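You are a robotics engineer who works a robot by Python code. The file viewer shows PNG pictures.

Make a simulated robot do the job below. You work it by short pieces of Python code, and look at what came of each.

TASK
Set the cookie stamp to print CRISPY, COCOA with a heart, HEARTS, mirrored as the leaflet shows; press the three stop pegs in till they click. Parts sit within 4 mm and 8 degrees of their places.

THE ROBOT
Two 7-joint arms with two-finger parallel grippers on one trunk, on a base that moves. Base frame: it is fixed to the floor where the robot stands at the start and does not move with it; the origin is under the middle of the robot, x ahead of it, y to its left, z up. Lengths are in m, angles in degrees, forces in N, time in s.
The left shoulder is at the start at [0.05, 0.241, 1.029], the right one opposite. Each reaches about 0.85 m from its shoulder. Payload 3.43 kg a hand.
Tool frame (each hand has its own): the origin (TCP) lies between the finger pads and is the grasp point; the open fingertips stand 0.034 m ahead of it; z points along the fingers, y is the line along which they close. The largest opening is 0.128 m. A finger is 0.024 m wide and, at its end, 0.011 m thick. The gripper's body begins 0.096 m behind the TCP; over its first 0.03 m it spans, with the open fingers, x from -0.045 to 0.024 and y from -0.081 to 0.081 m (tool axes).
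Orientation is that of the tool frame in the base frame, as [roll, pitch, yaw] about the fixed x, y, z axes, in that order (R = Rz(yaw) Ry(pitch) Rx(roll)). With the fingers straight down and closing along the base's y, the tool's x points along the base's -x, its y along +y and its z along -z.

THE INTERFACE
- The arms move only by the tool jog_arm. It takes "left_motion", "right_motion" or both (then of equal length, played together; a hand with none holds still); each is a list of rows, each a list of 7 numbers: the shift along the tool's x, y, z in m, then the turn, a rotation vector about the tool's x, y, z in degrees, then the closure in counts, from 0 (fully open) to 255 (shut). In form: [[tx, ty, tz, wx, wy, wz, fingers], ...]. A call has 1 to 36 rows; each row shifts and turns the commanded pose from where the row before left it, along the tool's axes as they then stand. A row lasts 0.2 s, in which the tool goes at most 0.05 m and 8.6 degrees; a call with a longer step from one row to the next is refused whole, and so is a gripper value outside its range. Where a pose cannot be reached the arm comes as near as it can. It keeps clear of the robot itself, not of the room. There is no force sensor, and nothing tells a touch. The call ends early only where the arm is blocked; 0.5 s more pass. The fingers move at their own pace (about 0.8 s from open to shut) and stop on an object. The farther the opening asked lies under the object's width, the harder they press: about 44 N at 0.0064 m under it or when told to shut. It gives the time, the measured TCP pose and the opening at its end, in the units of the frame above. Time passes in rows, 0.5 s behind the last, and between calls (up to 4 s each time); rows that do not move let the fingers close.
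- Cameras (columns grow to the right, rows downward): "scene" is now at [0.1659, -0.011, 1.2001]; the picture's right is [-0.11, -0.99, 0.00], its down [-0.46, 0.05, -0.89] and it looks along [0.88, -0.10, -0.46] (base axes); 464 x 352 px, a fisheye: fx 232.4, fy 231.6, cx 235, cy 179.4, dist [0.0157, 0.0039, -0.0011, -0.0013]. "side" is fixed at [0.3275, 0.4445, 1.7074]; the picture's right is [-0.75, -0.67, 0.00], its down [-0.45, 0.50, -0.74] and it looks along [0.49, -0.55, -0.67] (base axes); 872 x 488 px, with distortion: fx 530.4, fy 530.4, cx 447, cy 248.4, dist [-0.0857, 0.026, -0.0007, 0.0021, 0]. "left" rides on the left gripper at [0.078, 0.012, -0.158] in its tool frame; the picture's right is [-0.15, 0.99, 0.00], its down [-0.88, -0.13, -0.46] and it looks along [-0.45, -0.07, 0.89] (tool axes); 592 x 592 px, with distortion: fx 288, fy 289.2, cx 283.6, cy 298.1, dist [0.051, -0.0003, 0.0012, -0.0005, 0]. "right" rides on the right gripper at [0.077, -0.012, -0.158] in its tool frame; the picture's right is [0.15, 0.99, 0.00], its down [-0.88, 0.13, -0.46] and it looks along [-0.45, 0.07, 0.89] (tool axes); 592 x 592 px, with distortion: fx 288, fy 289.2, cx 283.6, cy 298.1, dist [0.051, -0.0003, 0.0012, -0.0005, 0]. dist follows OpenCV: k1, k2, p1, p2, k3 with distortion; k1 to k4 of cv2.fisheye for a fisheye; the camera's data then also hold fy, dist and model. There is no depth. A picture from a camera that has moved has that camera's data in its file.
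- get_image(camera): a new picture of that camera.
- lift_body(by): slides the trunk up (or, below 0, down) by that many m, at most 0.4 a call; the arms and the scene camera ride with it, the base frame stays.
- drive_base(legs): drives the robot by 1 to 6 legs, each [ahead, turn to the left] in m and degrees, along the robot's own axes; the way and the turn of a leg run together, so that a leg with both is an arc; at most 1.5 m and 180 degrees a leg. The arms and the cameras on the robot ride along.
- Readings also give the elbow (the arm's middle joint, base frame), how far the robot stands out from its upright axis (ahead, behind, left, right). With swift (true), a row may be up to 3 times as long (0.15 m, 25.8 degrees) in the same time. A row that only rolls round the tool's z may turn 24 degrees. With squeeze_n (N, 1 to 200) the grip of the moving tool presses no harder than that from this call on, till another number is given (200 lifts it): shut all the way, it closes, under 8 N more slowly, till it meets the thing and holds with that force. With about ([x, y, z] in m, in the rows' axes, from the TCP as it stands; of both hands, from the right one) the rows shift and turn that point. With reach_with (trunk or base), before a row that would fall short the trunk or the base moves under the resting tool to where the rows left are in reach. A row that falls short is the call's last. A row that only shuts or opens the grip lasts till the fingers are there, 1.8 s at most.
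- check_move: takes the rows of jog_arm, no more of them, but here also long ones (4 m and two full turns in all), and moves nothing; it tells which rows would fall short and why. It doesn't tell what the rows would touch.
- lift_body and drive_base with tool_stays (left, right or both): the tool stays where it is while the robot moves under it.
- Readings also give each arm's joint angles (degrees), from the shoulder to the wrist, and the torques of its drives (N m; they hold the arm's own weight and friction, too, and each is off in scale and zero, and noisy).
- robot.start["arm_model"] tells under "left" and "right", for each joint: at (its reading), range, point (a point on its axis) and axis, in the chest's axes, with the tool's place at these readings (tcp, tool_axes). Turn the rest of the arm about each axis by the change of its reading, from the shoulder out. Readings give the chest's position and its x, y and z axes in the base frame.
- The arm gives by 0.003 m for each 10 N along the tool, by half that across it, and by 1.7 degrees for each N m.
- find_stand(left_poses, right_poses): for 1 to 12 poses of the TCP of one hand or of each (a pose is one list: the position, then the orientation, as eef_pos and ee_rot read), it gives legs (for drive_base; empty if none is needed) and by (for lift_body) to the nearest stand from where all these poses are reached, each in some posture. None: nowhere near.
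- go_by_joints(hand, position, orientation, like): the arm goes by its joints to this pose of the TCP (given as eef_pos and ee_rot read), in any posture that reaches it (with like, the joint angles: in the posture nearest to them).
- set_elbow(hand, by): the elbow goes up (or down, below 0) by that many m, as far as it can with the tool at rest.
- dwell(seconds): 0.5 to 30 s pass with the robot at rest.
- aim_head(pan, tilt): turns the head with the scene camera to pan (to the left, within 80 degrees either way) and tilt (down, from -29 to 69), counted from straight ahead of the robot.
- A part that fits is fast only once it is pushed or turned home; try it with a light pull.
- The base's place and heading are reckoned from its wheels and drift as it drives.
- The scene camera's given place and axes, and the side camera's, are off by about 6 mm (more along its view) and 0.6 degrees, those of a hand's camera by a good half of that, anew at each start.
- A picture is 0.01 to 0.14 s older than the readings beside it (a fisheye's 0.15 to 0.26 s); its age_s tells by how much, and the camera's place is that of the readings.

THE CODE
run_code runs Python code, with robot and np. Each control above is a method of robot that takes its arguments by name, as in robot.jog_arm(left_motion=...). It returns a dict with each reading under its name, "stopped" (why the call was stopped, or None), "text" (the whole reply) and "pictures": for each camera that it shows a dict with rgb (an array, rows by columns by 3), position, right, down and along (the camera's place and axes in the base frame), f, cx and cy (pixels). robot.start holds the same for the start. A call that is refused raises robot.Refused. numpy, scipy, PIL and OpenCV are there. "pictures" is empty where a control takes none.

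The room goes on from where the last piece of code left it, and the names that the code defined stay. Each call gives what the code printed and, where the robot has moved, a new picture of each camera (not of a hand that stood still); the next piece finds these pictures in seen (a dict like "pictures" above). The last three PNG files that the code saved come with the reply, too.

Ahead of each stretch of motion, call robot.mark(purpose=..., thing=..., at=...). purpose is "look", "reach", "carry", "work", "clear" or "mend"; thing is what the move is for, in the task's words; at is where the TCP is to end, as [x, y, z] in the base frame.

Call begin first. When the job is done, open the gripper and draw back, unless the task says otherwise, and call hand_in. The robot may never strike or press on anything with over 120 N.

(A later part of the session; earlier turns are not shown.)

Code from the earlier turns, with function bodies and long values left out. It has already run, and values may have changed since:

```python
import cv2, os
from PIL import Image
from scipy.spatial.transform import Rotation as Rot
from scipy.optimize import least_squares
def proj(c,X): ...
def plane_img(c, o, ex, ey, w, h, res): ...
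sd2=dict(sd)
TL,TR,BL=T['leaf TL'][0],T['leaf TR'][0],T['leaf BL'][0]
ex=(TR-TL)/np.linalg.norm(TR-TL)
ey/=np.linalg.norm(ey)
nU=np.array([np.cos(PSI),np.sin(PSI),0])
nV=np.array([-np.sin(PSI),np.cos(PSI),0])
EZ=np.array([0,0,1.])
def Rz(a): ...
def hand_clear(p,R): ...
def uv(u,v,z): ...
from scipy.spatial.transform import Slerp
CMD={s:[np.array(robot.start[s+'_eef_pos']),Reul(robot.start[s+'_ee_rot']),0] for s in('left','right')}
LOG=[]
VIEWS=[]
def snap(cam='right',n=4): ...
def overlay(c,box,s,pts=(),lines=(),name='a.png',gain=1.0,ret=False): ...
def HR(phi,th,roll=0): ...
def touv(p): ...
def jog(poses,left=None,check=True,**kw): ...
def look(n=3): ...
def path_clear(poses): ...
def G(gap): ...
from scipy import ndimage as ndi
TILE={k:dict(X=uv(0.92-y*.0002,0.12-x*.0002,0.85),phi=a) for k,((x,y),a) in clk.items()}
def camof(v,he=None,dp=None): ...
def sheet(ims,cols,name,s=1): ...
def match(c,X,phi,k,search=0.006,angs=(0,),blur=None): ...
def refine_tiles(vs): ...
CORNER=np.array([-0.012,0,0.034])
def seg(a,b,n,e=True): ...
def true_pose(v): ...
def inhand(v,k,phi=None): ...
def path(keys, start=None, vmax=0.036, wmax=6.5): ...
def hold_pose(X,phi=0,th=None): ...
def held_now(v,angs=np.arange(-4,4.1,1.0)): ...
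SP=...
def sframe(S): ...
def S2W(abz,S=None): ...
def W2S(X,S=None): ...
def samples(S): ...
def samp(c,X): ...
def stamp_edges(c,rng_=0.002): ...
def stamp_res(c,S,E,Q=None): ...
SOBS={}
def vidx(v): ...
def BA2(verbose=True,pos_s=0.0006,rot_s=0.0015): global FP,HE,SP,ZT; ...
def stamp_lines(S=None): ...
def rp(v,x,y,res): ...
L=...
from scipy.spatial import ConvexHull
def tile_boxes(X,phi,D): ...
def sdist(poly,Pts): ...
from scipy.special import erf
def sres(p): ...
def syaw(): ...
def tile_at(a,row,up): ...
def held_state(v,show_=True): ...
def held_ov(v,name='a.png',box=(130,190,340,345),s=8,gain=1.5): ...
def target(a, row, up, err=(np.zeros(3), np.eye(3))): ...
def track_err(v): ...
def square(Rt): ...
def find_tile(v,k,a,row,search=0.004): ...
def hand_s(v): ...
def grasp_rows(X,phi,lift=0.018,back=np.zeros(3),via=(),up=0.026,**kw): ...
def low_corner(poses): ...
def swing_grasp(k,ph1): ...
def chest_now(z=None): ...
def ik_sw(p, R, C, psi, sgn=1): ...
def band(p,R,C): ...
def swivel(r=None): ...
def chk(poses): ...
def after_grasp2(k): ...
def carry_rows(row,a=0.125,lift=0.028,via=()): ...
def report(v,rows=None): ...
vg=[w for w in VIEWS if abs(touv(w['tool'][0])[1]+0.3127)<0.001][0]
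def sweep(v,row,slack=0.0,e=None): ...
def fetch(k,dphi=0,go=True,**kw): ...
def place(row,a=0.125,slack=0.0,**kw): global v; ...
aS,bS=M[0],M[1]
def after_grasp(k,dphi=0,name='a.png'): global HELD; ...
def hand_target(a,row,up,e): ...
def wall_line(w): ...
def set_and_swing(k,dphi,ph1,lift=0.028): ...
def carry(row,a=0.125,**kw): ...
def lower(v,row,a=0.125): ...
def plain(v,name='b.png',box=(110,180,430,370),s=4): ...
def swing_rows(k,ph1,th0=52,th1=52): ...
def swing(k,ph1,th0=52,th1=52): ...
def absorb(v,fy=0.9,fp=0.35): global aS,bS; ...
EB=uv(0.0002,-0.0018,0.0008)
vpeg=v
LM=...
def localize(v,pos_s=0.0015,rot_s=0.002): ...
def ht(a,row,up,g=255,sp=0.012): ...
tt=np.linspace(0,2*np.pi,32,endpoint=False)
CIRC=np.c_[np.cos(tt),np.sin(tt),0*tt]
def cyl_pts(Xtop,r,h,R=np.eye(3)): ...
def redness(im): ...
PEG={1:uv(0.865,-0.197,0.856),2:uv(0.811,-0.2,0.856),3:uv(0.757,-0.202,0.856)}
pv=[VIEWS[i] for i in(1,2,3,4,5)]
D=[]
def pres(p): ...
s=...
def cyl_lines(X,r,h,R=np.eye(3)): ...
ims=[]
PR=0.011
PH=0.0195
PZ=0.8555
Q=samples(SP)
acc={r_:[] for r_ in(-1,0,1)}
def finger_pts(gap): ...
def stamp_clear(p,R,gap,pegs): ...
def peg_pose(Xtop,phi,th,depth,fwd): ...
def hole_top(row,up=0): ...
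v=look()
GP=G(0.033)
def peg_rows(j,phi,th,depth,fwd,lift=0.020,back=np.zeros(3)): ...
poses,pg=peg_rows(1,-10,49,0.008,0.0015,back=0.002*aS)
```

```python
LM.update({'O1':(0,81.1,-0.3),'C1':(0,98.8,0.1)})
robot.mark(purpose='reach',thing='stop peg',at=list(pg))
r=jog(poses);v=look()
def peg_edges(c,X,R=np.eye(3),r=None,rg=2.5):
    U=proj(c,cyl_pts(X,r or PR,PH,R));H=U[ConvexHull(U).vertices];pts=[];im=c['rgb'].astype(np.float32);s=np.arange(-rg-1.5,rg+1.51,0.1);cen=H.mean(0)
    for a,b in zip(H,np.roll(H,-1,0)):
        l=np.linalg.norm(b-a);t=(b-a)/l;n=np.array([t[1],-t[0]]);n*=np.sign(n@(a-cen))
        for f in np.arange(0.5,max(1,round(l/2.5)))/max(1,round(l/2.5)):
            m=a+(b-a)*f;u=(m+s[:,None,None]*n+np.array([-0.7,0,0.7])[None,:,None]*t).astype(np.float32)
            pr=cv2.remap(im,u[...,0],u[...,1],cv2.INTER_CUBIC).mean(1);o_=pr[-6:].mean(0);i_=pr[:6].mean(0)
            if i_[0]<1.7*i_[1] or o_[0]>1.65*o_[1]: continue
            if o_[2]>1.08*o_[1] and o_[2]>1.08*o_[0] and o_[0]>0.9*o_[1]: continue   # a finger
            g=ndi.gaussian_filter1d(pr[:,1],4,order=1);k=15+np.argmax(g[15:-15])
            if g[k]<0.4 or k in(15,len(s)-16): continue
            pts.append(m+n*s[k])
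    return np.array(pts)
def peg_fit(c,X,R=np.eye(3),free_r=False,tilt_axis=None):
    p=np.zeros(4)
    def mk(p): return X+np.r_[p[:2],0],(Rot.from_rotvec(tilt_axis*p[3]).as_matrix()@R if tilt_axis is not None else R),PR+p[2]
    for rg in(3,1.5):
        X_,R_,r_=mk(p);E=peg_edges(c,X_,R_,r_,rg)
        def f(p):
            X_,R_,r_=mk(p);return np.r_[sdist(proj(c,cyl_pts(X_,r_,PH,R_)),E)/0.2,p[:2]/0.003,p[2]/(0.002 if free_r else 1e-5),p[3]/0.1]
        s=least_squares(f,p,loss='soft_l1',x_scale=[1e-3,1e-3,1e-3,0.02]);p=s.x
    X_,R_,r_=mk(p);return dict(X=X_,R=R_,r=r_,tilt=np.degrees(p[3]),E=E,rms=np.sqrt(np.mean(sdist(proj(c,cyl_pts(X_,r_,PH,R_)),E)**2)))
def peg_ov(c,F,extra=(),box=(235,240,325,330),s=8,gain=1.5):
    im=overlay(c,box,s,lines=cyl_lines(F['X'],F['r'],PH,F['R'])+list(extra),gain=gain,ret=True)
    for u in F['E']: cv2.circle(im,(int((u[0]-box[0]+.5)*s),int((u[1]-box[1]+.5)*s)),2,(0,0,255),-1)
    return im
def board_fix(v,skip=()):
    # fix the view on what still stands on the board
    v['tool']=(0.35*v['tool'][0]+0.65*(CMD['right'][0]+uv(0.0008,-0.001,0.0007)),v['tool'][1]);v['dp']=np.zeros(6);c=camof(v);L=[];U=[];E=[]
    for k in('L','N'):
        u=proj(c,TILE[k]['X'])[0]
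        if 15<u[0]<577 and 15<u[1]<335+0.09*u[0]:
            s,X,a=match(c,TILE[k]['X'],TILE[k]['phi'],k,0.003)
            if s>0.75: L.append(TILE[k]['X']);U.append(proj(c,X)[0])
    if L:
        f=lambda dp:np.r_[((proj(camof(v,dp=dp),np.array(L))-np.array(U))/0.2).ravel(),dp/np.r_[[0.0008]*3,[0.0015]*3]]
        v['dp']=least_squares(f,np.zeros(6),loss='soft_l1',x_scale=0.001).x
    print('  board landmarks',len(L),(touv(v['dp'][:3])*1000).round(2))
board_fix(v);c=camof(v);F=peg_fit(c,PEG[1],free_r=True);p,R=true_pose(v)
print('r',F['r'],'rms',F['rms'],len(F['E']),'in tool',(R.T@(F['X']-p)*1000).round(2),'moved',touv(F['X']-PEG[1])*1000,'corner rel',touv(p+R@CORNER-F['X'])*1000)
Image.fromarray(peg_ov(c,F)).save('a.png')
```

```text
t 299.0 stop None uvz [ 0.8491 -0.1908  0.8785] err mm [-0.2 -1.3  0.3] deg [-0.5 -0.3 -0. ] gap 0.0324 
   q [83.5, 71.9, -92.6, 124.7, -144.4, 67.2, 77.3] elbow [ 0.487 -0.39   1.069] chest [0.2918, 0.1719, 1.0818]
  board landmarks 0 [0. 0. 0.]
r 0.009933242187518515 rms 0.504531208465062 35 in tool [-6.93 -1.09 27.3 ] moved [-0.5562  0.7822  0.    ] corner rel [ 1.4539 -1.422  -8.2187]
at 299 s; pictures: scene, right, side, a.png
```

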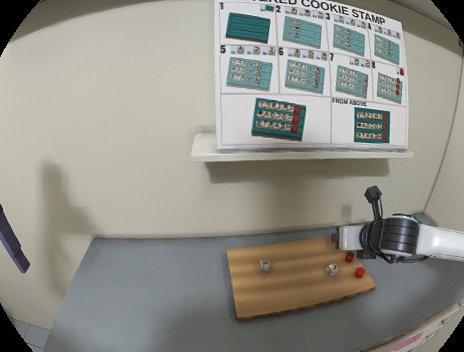

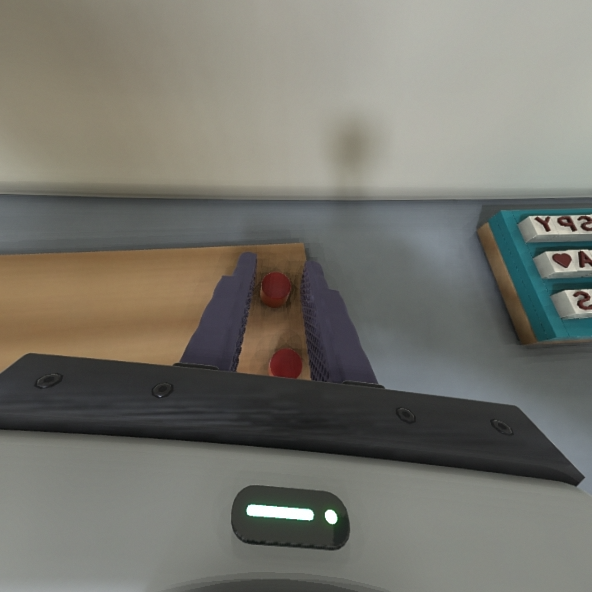

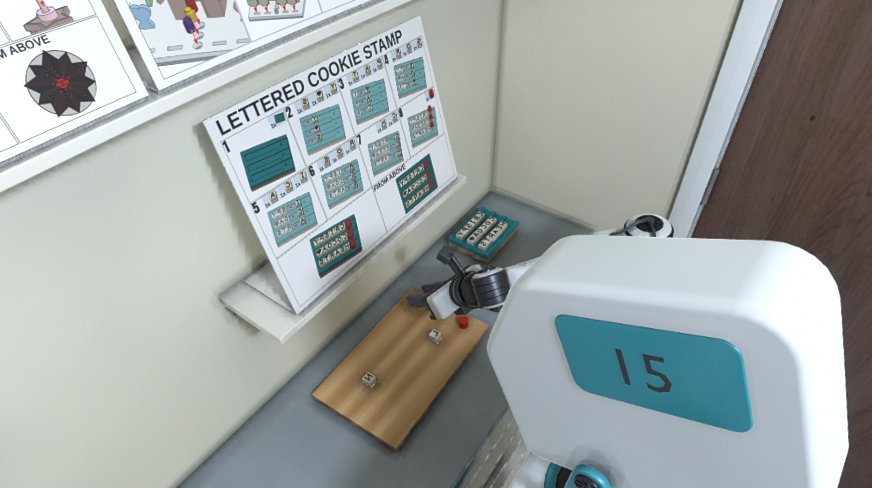

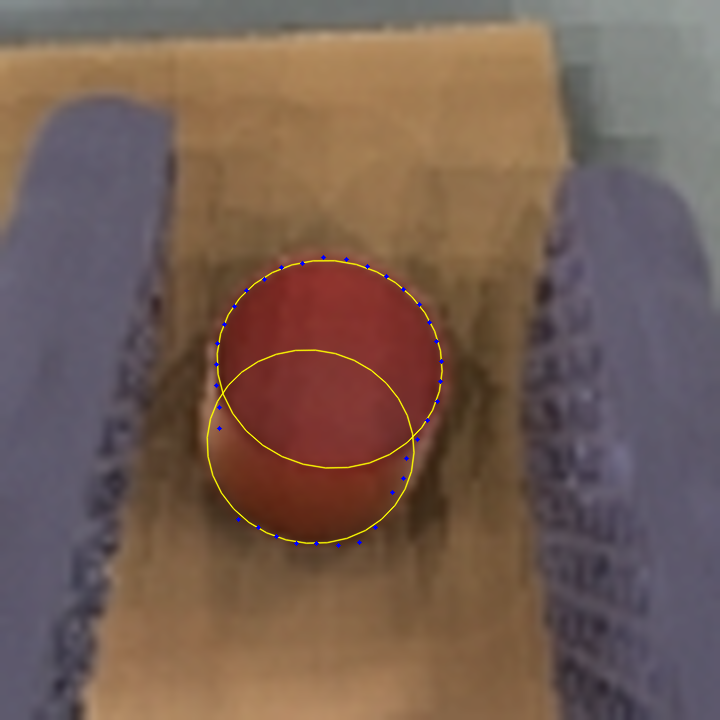

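```python
vopen=v;Fopen=F
p0,R0,g0=CMD['right'];p1=p0-0.0012*R0[:,1]
r=jog([(p1,R0,g0),(p1,R0,255)],squeeze_n=40);v=look(5);board_fix(v);c=camof(v)
ims=[overlay(camof(w),(245,255,310,320),12,gain=1.7,ret=True) for w in(vopen,v)];sheet(ims,2,'a.png')
vgrip=v
```

```text
t 299.9 stop None uvz [ 0.8509 -0.1901  0.8795] err mm [ 1.3 -1.8  1.3] deg [-0.5 -0.3 -0. ] gap 0.019 
   q [83.4, 71.6, -92.6, 124.5, -144.4, 67.3, 77.3] elbow [ 0.486 -0.39   1.069] chest [0.2917, 0.172, 1.0818]
  board landmarks 0 [0. 0. 0.]
at 300 s; pictures: scene, right, side, a.png
```

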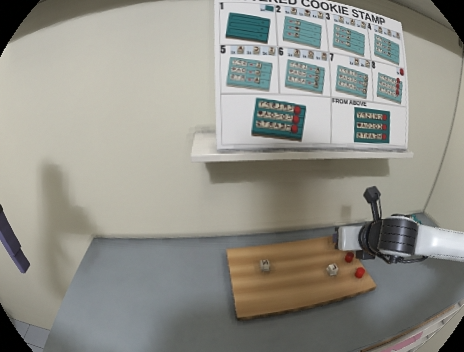

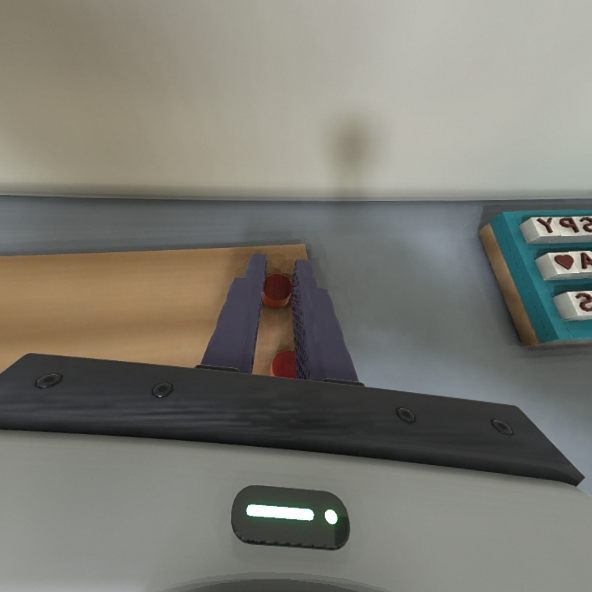

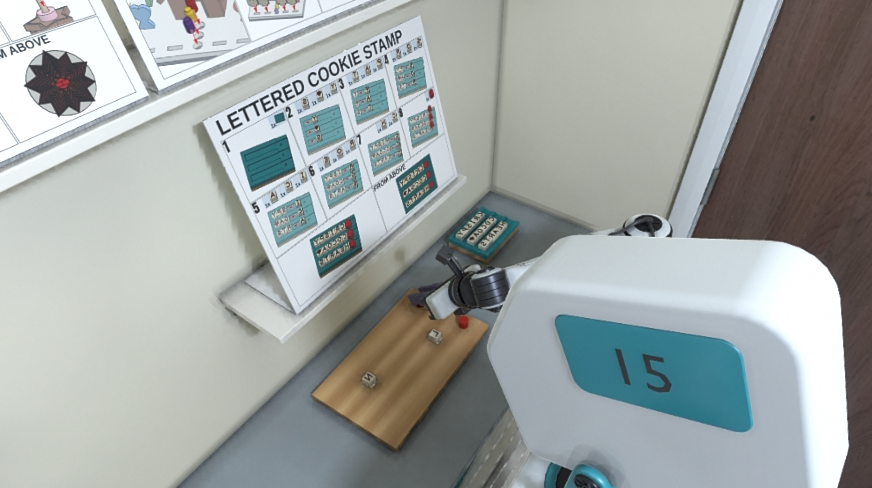

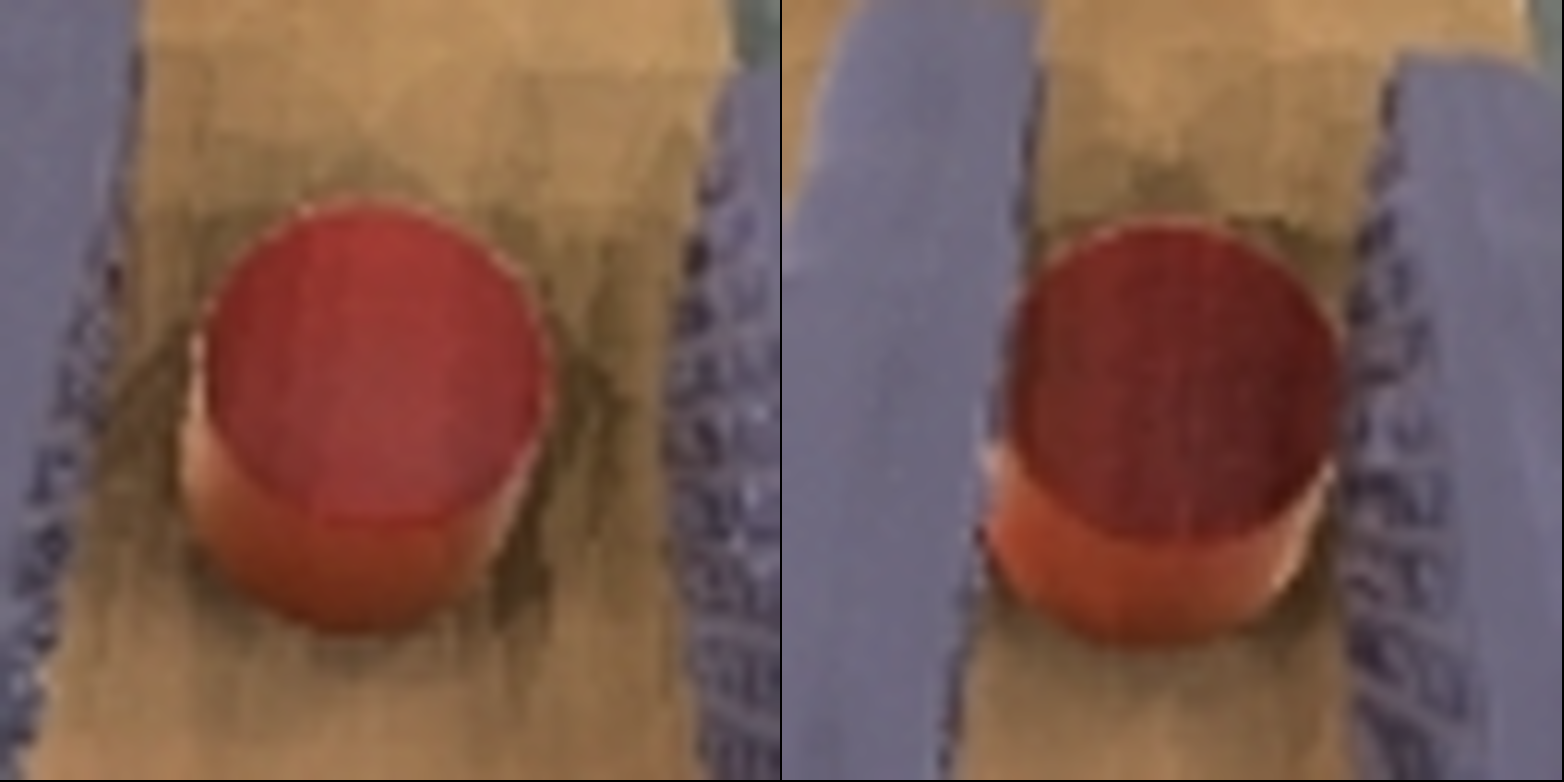

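```python
RT=0.0099
def rim(c,X,R,r,sgn,chan,pol):
    # radial offsets of an arc facing sgn*R[:,0]; pol=+1: brighter outside
    s=np.arange(-0.0032,0.00321,0.0001);A=np.radians(np.arange(-40,41,8));D_=sgn*np.cos(A)[:,None]*R[:,0]+np.sin(A)[:,None]*R[:,1]
    im,u=samp(c,X+(r+s)[None,:,None]*D_[:,None,:]);sig=im@np.array(chan,float)
    g=pol*ndi.gaussian_filter1d(ndi.gaussian_filter1d(sig,0.8,axis=0),3.5,axis=1,order=1);k=8+np.argmax(g[:,8:-8],1)
    return s[k],A,g[np.arange(len(A)),k]
def peg_hand(v,x,Rt,chans=None):
    p,R=true_pose(v);c=camof(v);X=p+R@x;Rp=R@Rt
    for it in range(3):
        a,A,ga=rim(c,X,Rp,RT,1,(0.3,0.6,0.1),1);b,_,gb=rim(c,X,Rp,RT,-1,(0.6,0.4,0),1)
        X=X+Rp[:,0]*(np.median(a/np.cos(A))-np.median(b/np.cos(A)))/2
        rr=(np.median(a)+np.median(b))/2
    d,_,gd=rim(c,X-PH*Rp[:,2],Rp,PR,-1,(1,-1,0),-1)
    return dict(x=R.T@(X-p),dr=rr,low=np.median(d/np.cos(A)),sd=(a.std(),b.std(),d.std()),X=X,R=Rp)
def peg_ov2(v,H,extra=(),box=(235,245,325,335),s=7,gain=1.6):
    C_=np.vstack([CIRC,CIRC[:1]]);return overlay(camof(v),box,s,lines=[H['X']+RT*C_@H['R'].T,H['X']+(PR*C_-PH*EZ)@H['R'].T]+list(extra),gain=gain,ret=True)
def peg_taken(v,j):
    global PEGH
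    p,R=true_pose(v);c=camof(v);f=R[:,0]*[1,1,0];f/=np.linalg.norm(f);Rt=square(R.T@np.array([f,np.cross(EZ,f),EZ]).T)
    x=R.T@(PEG[j]-p);x[1]=0.00012;H=peg_hand(v,x,Rt);H=peg_hand(v,H['x'],Rt)
    PEGH=dict(x=H['x'],R=Rt,low0=H['low'],j=j)
    print('  peg in hand',(H['x']*1000).round(2),'disc %+.2f low rim %+.2f'%(H['dr']*1000,H['low']*1000),np.round(np.array(H['sd'])*1000,2),'corner depth %.1f fwd %.1f'%((H['X']-p-R@CORNER)[2]*1000,(p+R@CORNER-H['X'])@f*1000));return H
localize(vgrip);print((touv(vgrip['dp'][:3])*1000).round(2));vgrip['dp'][[0,1,3,4,5]]=0;vgrip['dp'][2]*=0.5
H=peg_taken(vgrip,1);im0=peg_ov2(vgrip,H)
def peg_target(row,up,phi,e,d=np.zeros(3)):
    R=Rz(6.9+phi)@PEGH['R'].T;return hole_top(row,up)+d-R@PEGH['x']-e,R
def peg_carry_rows(row,phi,up=0.016):
    p0,R0,_=CMD['right'];pe,Re=peg_target(row,up,phi,EB);top_=pe+(0.038-up)*EZ
    f=0.62;pm=p0*(1-f)+top_*f;pm[2]=top_[2]+0.001;pm=pm+nU*(min(pm@nU,p0@nU)-pm@nU)
    Rm=Slerp([0,1],Rot.from_matrix([R0,Re]))(0.35).as_matrix()
    return path([(p0+0.014*EZ,R0,255,0.005),(p0+0.034*EZ-0.004*nV,R0,255,0.014),(pm,Rm,255),(top_,Re,255,0.028),(pe,Re,255,0.008)]),pe
poses,pe=peg_carry_rows(-1,-70);print(len(poses),path_clear(poses),chk(poses))
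print(np.array([touv(p+R@PEGH['x'])-[0,0,PH+0.012] for p,R,g in poses]).round(3).tolist())
Image.fromarray(im0).save('a.png')
```

```text
loc letters 3 edges 8 med 0.12 dp [ 1.91 -0.25 -0.47] [0.   0.04 0.06]
[ 1.91 -0.25 -0.47]
  peg in hand [-7.81  0.12 26.5 ] disc +0.20 low rim -1.57 [0.07 0.15 0.22] corner depth 8.1 fwd 2.9
20 [0.0757 0.0107 0.1736 0.0587] every row is in reach
[[0.864, -0.191, 0.826], [0.864, -0.191, 0.831], [0.864, -0.191, 0.836], [0.864, -0.193, 0.846], [0.864, -0.202, 0.857], [0.863, -0.235, 0.86], [0.861, -0.271, 0.863], [0.859, -0.307, 0.865], [0.858, -0.342, 0.868], [0.856, -0.378, 0.87], [0.854, -0.406, 0.871], [0.853, -0.427, 0.871], [0.851, -0.448, 0.871], [0.849, -0.469, 0.871], [0.847, -0.49, 0.87], [0.845, -0.511, 0.87], [0.843, -0.524, 0.867], [0.843, -0.524, 0.86], [0.843, -0.524, 0.852], [0.843, -0.524, 0.848]]
at 300 s; pictures: scene, side, a.png
```

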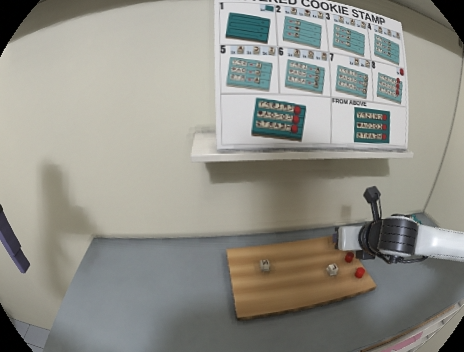

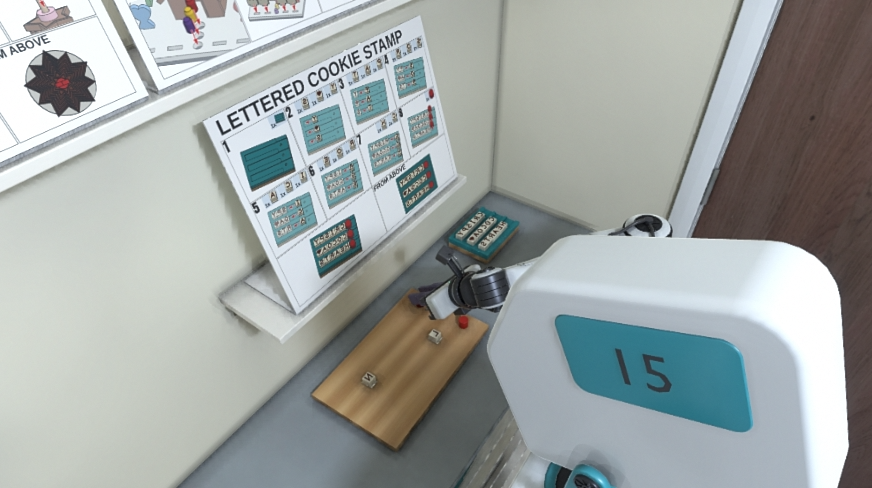

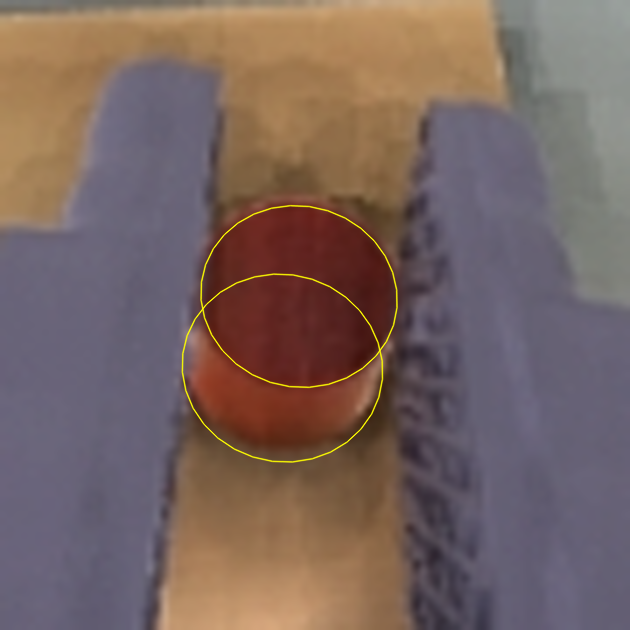

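```python
def peg_carry_rows(row,phi,up=0.016):
    p0,R0,_=CMD['right'];pe,Re=peg_target(row,up,phi,EB);sl=Slerp([0,1],Rot.from_matrix([R0,Re]))
    def at(u_,v_,z_,s): R=sl(s).as_matrix();return uv(u_,v_,z_+PH)-R@PEGH['x'],R,255
    X0=touv(p0+R0@PEGH['x'])
    keys=[(p0+0.014*EZ,R0,255,0.005),at(X0[0]-0.002,X0[1]-0.022,0.864,0.03)+(0.014,),at(0.802,-0.39,0.868,0.4),at(0.806,-0.515,0.868,0.9),(pe+0.007*EZ,Re,255,0.02),(pe,Re,255,0.006)]
    return path(keys),pe
for ph in(-62,-66,-70):
    poses,pe=peg_carry_rows(-1,ph);p,R=peg_target(-1,0,ph,np.zeros(3));print(ph,len(poses),path_clear(poses),chk(poses),stamp_clear(p,R,0.0205,[]),stamp_clear(p,R,0.026,[]))
PHI=-62;poses,pe=peg_carry_rows(-1,PHI)
robot.mark(purpose='carry',thing='stop peg',at=list(pe))
r=jog(poses);v=look(5);localize(v)
def peg_state(v,row,name='a.png',L=0.010):
    H=peg_hand(v,PEGH['x'],PEGH['R']);p,R=true_pose(v)
    dl=H['low']-PEGH['low0'];tilt=dl/PH   # lower rim nearer the hand -> foot swung back
    tip=H['X']-(PH+L)*H['R'][:,2]-H['R'][:,0]*tilt*(PH+L);q=W2S(H['X']);qt=W2S(tip)
    print('  peg x',(H['x']*1000).round(2),'disc %+.2f tilt %.1f'%(H['dr']*1000,np.degrees(tilt)),np.round(np.array(H['sd'])*1000,2),'| top off a %.2f b %.2f, head above floor %.2f | tip off a %.2f b %.2f'%((q[0]-SP['ah'])*1000,(q[1]-row*SP['p'])*1000,(q[2]+SP['df']-PH)*1000,(qt[0]-SP['ah'])*1000,(qt[1]-row*SP['p'])*1000),'track',(touv(track_err(v)[0])*1000).round(2))
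    Image.fromarray(peg_ov2(v,H,stamp_lines(),box=(200,200,360,360),s=6)).save(name);return H,q,qt
H,q,qt=peg_state(v,-1)
s2=snap('scene',6);s3=snap('side',6);ims=[]
for c in(s2,s3):
    u=proj(c,hole_top(-1,0.005))[0].round().astype(int);u[0]=min(u[0],c['rgb'].shape[1]-31);ims.append(overlay(c,(u[0]-30,u[1]-30,u[0]+30,u[1]+30),12,gain=1.4,ret=True))
sheet(ims,2,'b.png')
```

```text
-62 18 [0.0897 0.0355 0.16   0.0587] every row is in reach (np.float64(2.1), np.float64(6.8), 1000) (np.float64(1.5), np.float64(6.0), 1000)
-66 19 [0.0826 0.0293 0.1666 0.0586] every row is in reach (np.float64(2.8), np.float64(7.5), 1000) (np.float64(1.4), np.float64(7.0), 1000)
-70 19 [0.0757 0.0179 0.1731 0.0587] every row is in reach (np.float64(3.4), np.float64(7.5), 1000) (np.float64(1.3), np.float64(7.5), 1000)
t 303.9 stop None uvz [ 0.8369 -0.5124  0.9031] err mm [ 0.5 -1.3  0.1] deg [-0.4  0.1  0. ] gap 0.019 
   q [86.6, 77.5, -90.0, 88.9, -139.1, 76.7, 82.3] elbow [ 0.458 -0.399  1.081] chest [0.2918, 0.172, 1.0818]
  loc letters 6 edges 28 med 0.10 dp [ 0.62 -1.05  0.78] [-0.02 -0.    0.01]
  peg x [-7.82  0.12 26.49] disc +0.35 tilt 0.4 [0.05 0.13 0.04] | top off a 0.62 b 0.74, head above floor 16.11 | tip off a 0.54 b 0.54 track [ 1.09 -2.3   0.88]
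at 304 s; pictures: scene, right, side, a.png, b.png
```

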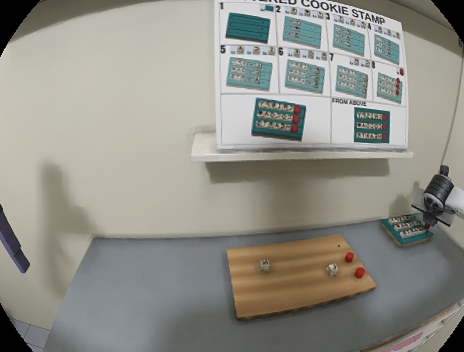

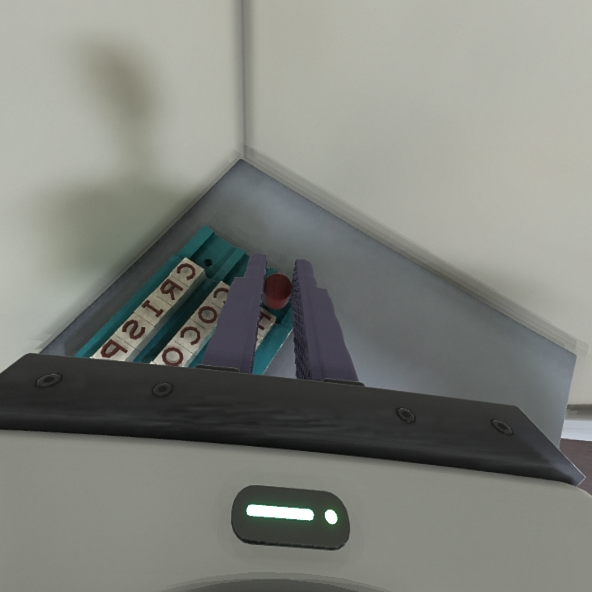

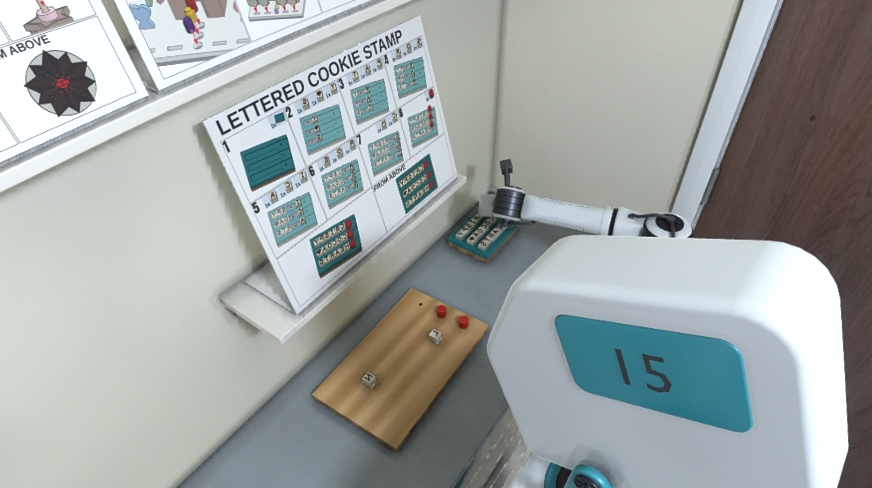

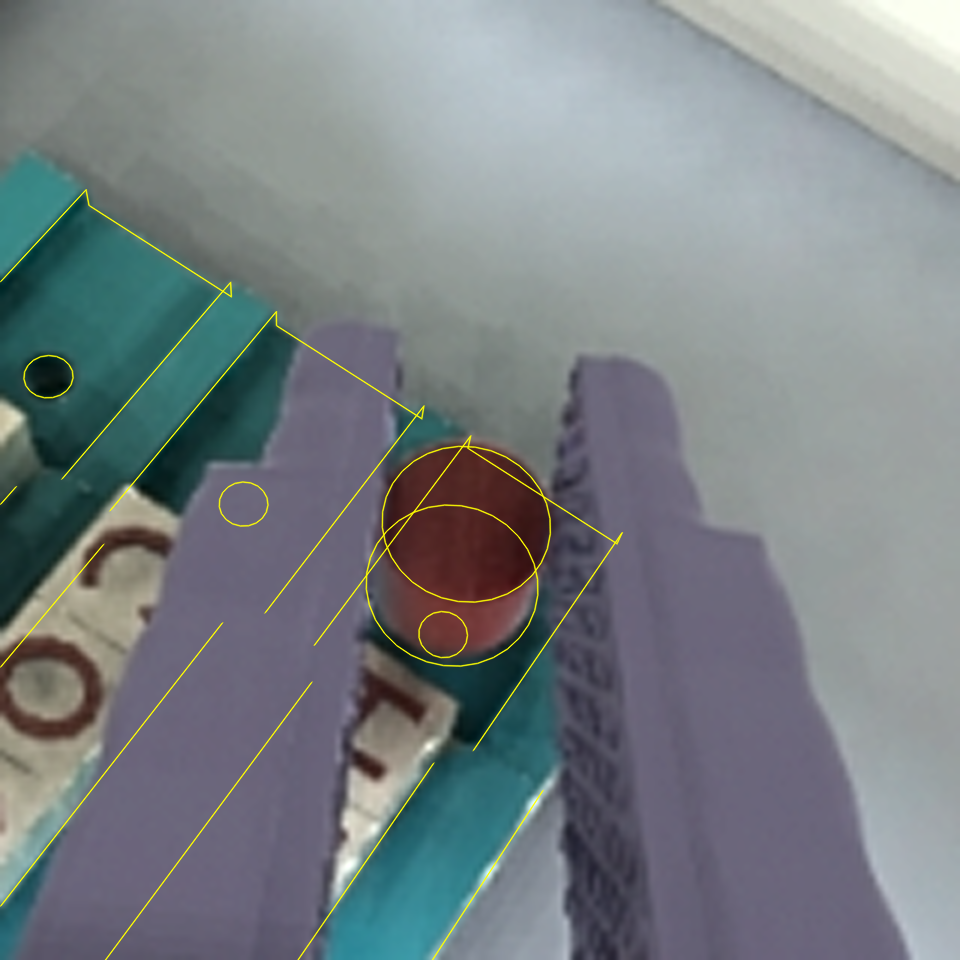

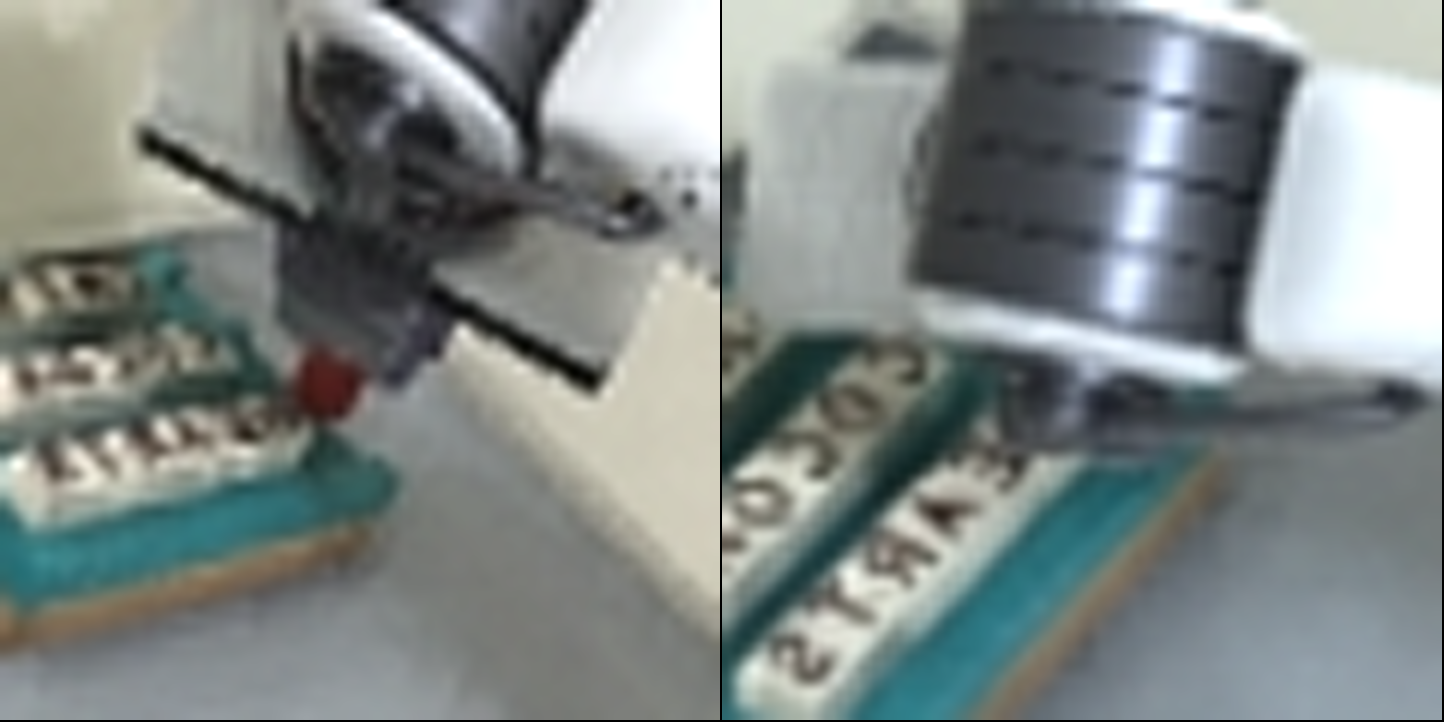

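```python
def peg_step(v,row,up,qt=None,gain=0.85,n=3,extra=np.zeros(2)):
    # correct the tip's offset, then go down to 'up' (head over floor), relative to the last measured pose
    H,q,qt_=PS;p0,R0,_=CMD['right'];off=0.5*(qt_[:2]+q[:2])-[SP['ah'],row*SP['p']]
    d=-(gain*off[0]-extra[0])*aS-(gain*off[1]-extra[1])*bS;dz=up-(q[2]+SP['df']-PH)
    pa=p0+d+0.25*dz*EZ;pb=p0+d+dz*EZ
    r=jog([(pa,R0,255)]+seg((pa,R0,255),(pb,R0,255),n-1));v=look(4);localize(v);return v
PS=(H,q,qt)
robot.mark(purpose='work',thing='stop peg, pressed into the near hole',at=list(peg_target(-1,0,PHI,EB)[0]))
v=peg_step(v,-1,0.007);PS=peg_state(v,-1,L=0.007)
```

```text
t 304.9 stop None uvz [ 0.8352 -0.5122  0.8937] err mm [-0.7 -1.5 -0.2] deg [-0.4  0.1  0. ] gap 0.019 
   q [85.5, 77.6, -90.4, 89.1, -139.7, 75.8, 83.6] elbow [ 0.46  -0.403  1.073] chest [0.2917, 0.1721, 1.0818]
  loc letters 9 edges 29 med 0.08 dp [ 1.42 -0.43  0.24] [-0.04 -0.05  0.02]
  peg x [-7.8   0.12 26.51] disc +0.15 tilt 0.7 [1.13 0.7  1.95] | top off a -0.17 b -0.11, head above floor 6.18 | tip off a -0.35 b -0.34 track [ 0.75 -1.98  0.04]
at 305 s; pictures: scene, right, side, a.png
```

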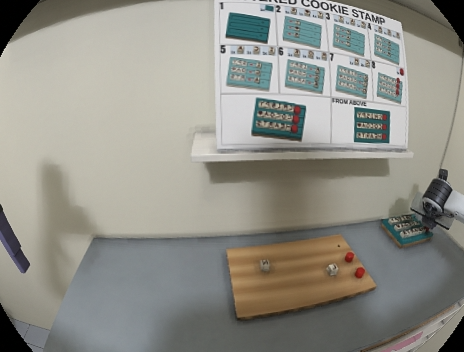

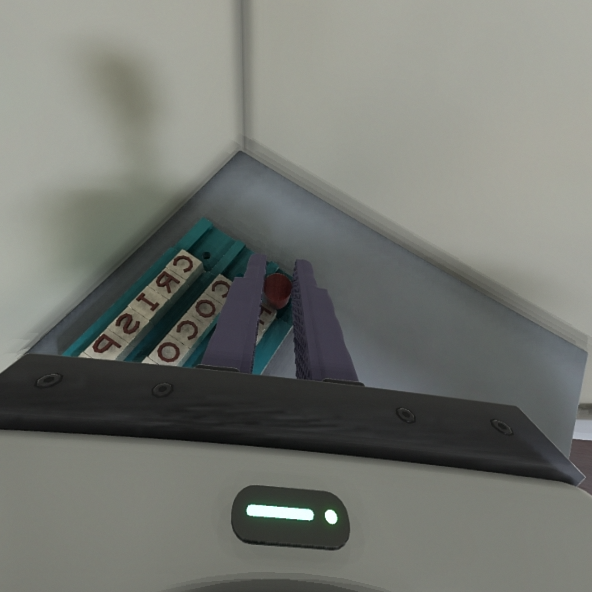

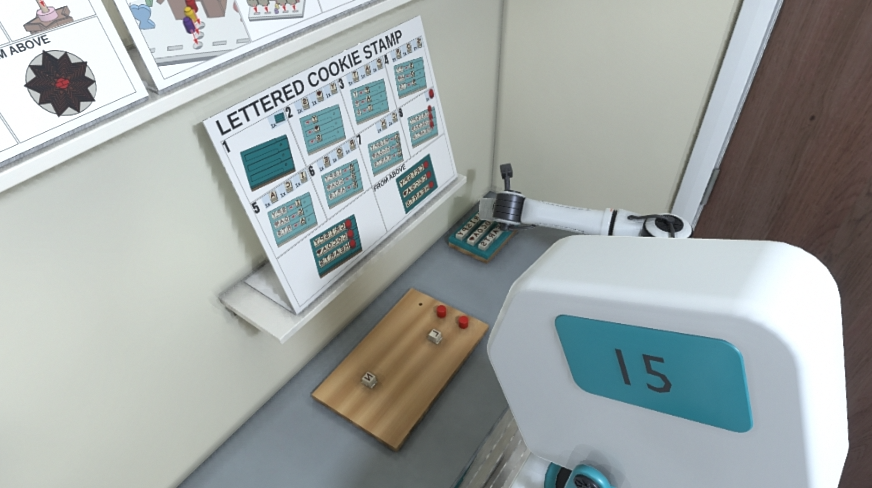

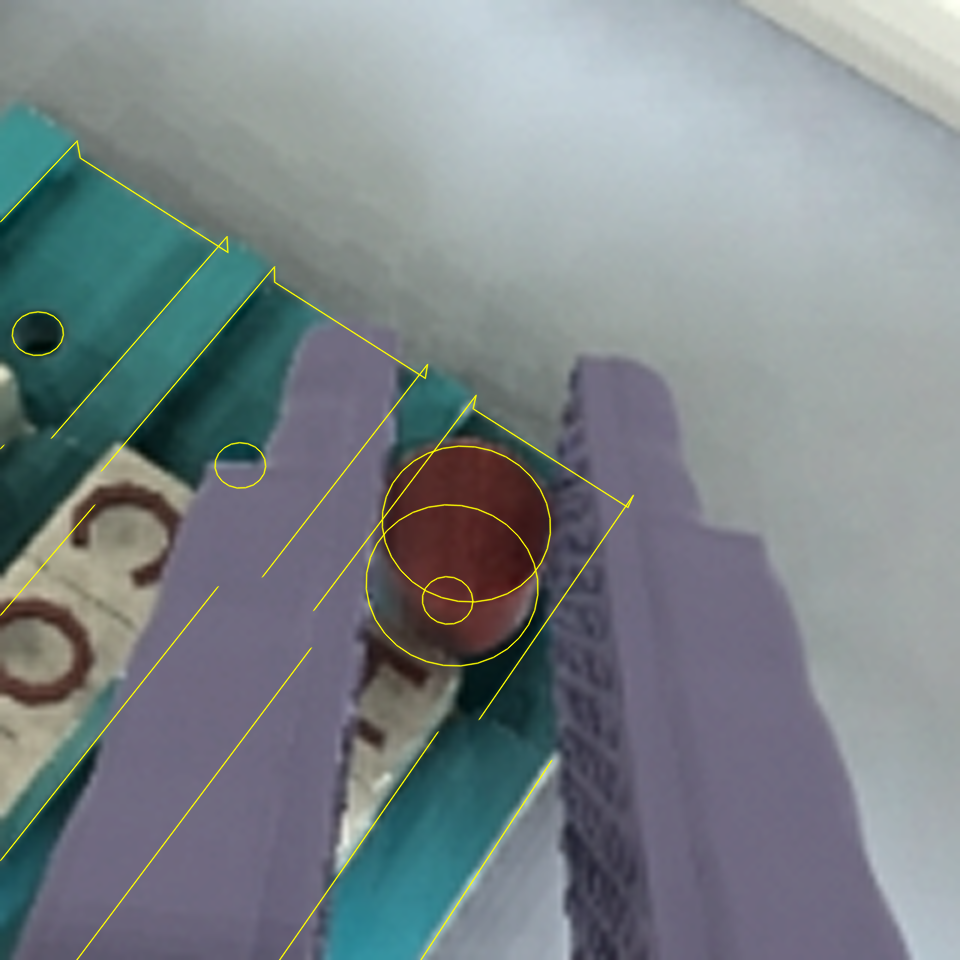

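```python
robot.mark(purpose='work',thing='stop peg into the near hole',at=list(map(float,CMD['right'][0]-0.006*EZ)))
v=peg_step(v,-1,0.003)
PS=peg_state(v,-1,L=0.007)
plain(v)
```

```text
t 305.7 stop None uvz [ 0.8359 -0.5122  0.8932] err mm [-0.2 -1.4  2.5] deg [-0.3  0.2  0. ] gap 0.019 
   q [85.3, 77.6, -90.5, 89.1, -139.8, 75.6, 83.8] elbow [ 0.458 -0.401  1.075] chest [0.2916, 0.1721, 1.0818]
  loc letters 9 edges 30 med 0.10 dp [ 0.74 -0.36 -0.64] [-0.02 -0.03 -0.02]
  peg x [-7.36  0.12 27.01] disc -0.50 tilt 9.9 [1.34 1.19 1.36] | top off a 0.44 b 0.26, head above floor 4.82 | tip off a -3.48 b -1.89 track [ 0.57 -1.77  1.84]
at 306 s; pictures: scene, side, a.png, b.png
```

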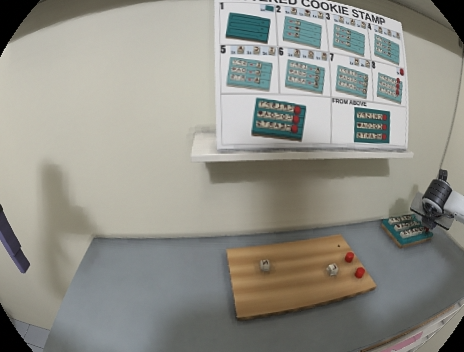

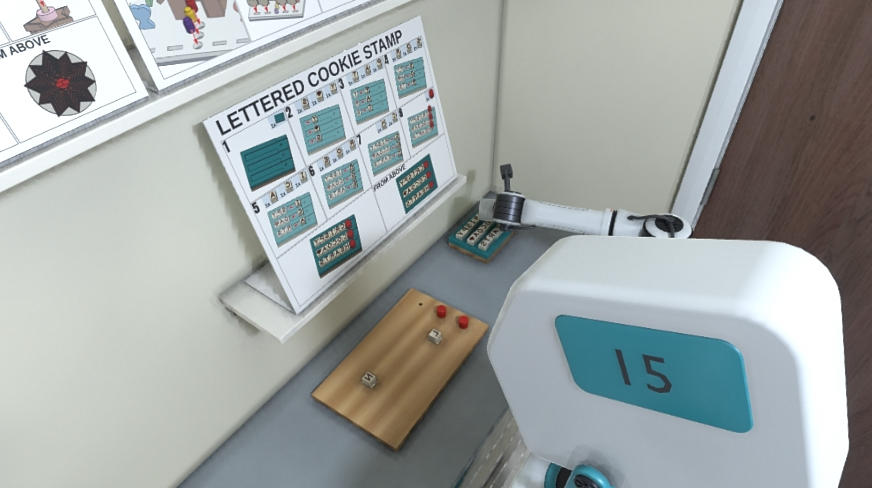

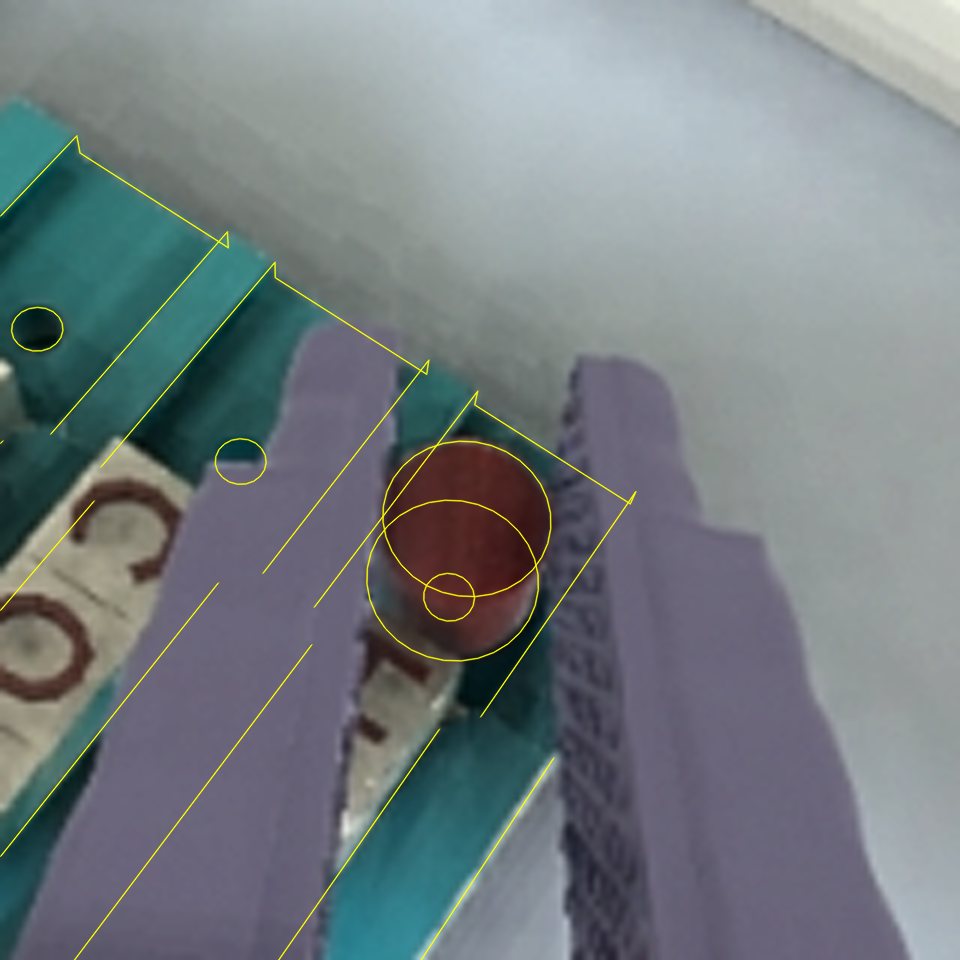

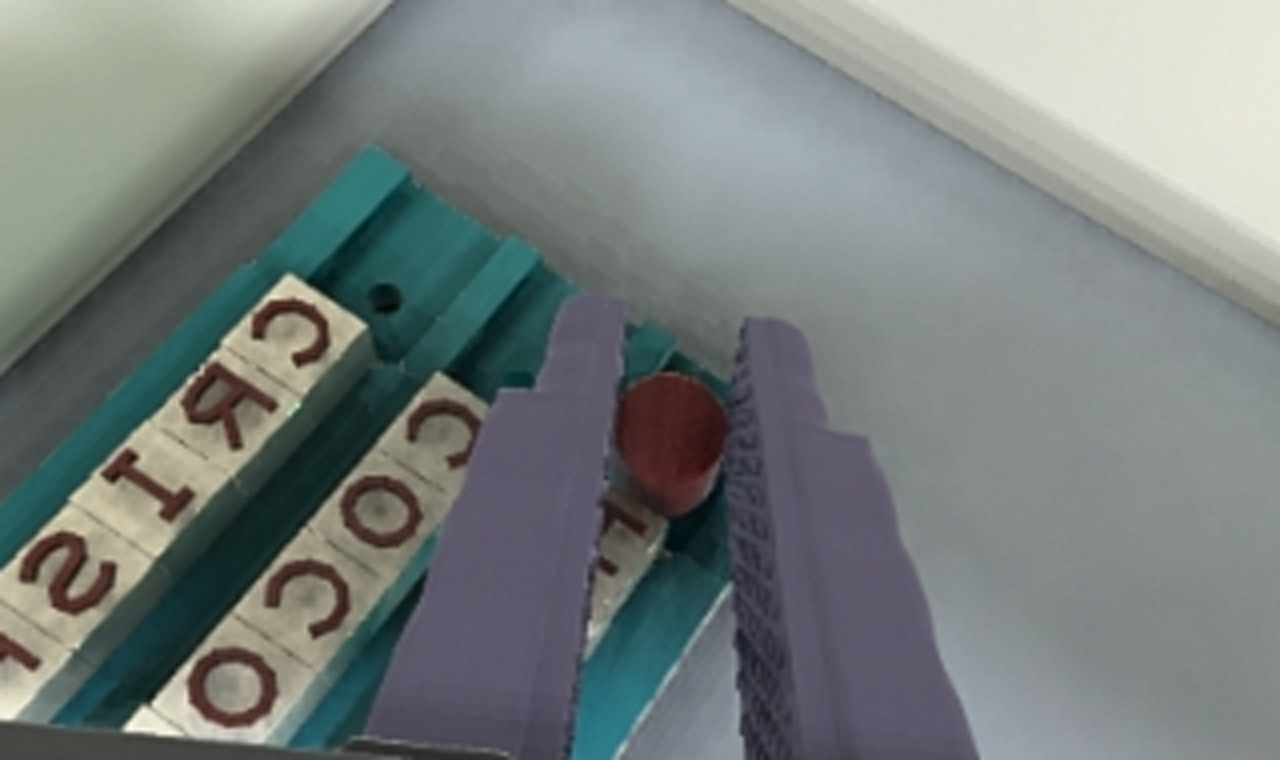

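```python
ims=[]
for w in VIEWS[-4:]:
    im=np.asarray(w['rgb']).astype(np.float32)[255:325,245:315]
    im=np.clip((im/255)**0.7*255*1.2,0,255).astype(np.uint8)
    ims.append(cv2.resize(im,None,fx=7,fy=7,interpolation=cv2.INTER_CUBIC))
Image.fromarray(np.vstack([np.hstack(ims[:2]),np.hstack(ims[2:])])).save('c.png')
for l in LOG[-5:]:
    print(l[1]['t'],l[1].get('right_joint torques',None), [k for k in l[1].keys() if 'torq' in k])
```

```text
299.0 [9.51, 0.32, 7.11, 0.85, -0.87, -0.18, 0.12] ['left_joint torques', 'right_joint torques']
299.9 [9.63, 0.93, 7.19, 1.05, -0.84, -0.15, 0.09] ['left_joint torques', 'right_joint torques']
303.9 [9.59, 0.88, 7.4, 0.37, -0.9, -0.13, 0.09] ['left_joint torques', 'right_joint torques']
304.9 [9.53, 0.81, 7.05, 0.14, -0.83, -0.11, 0.1] ['left_joint torques', 'right_joint torques']
305.7 [8.63, 0.48, 6.49, 0.55, -0.58, 0.02, 0.11] ['left_joint torques', 'right_joint torques']
at 306 s; pictures: c.png
```

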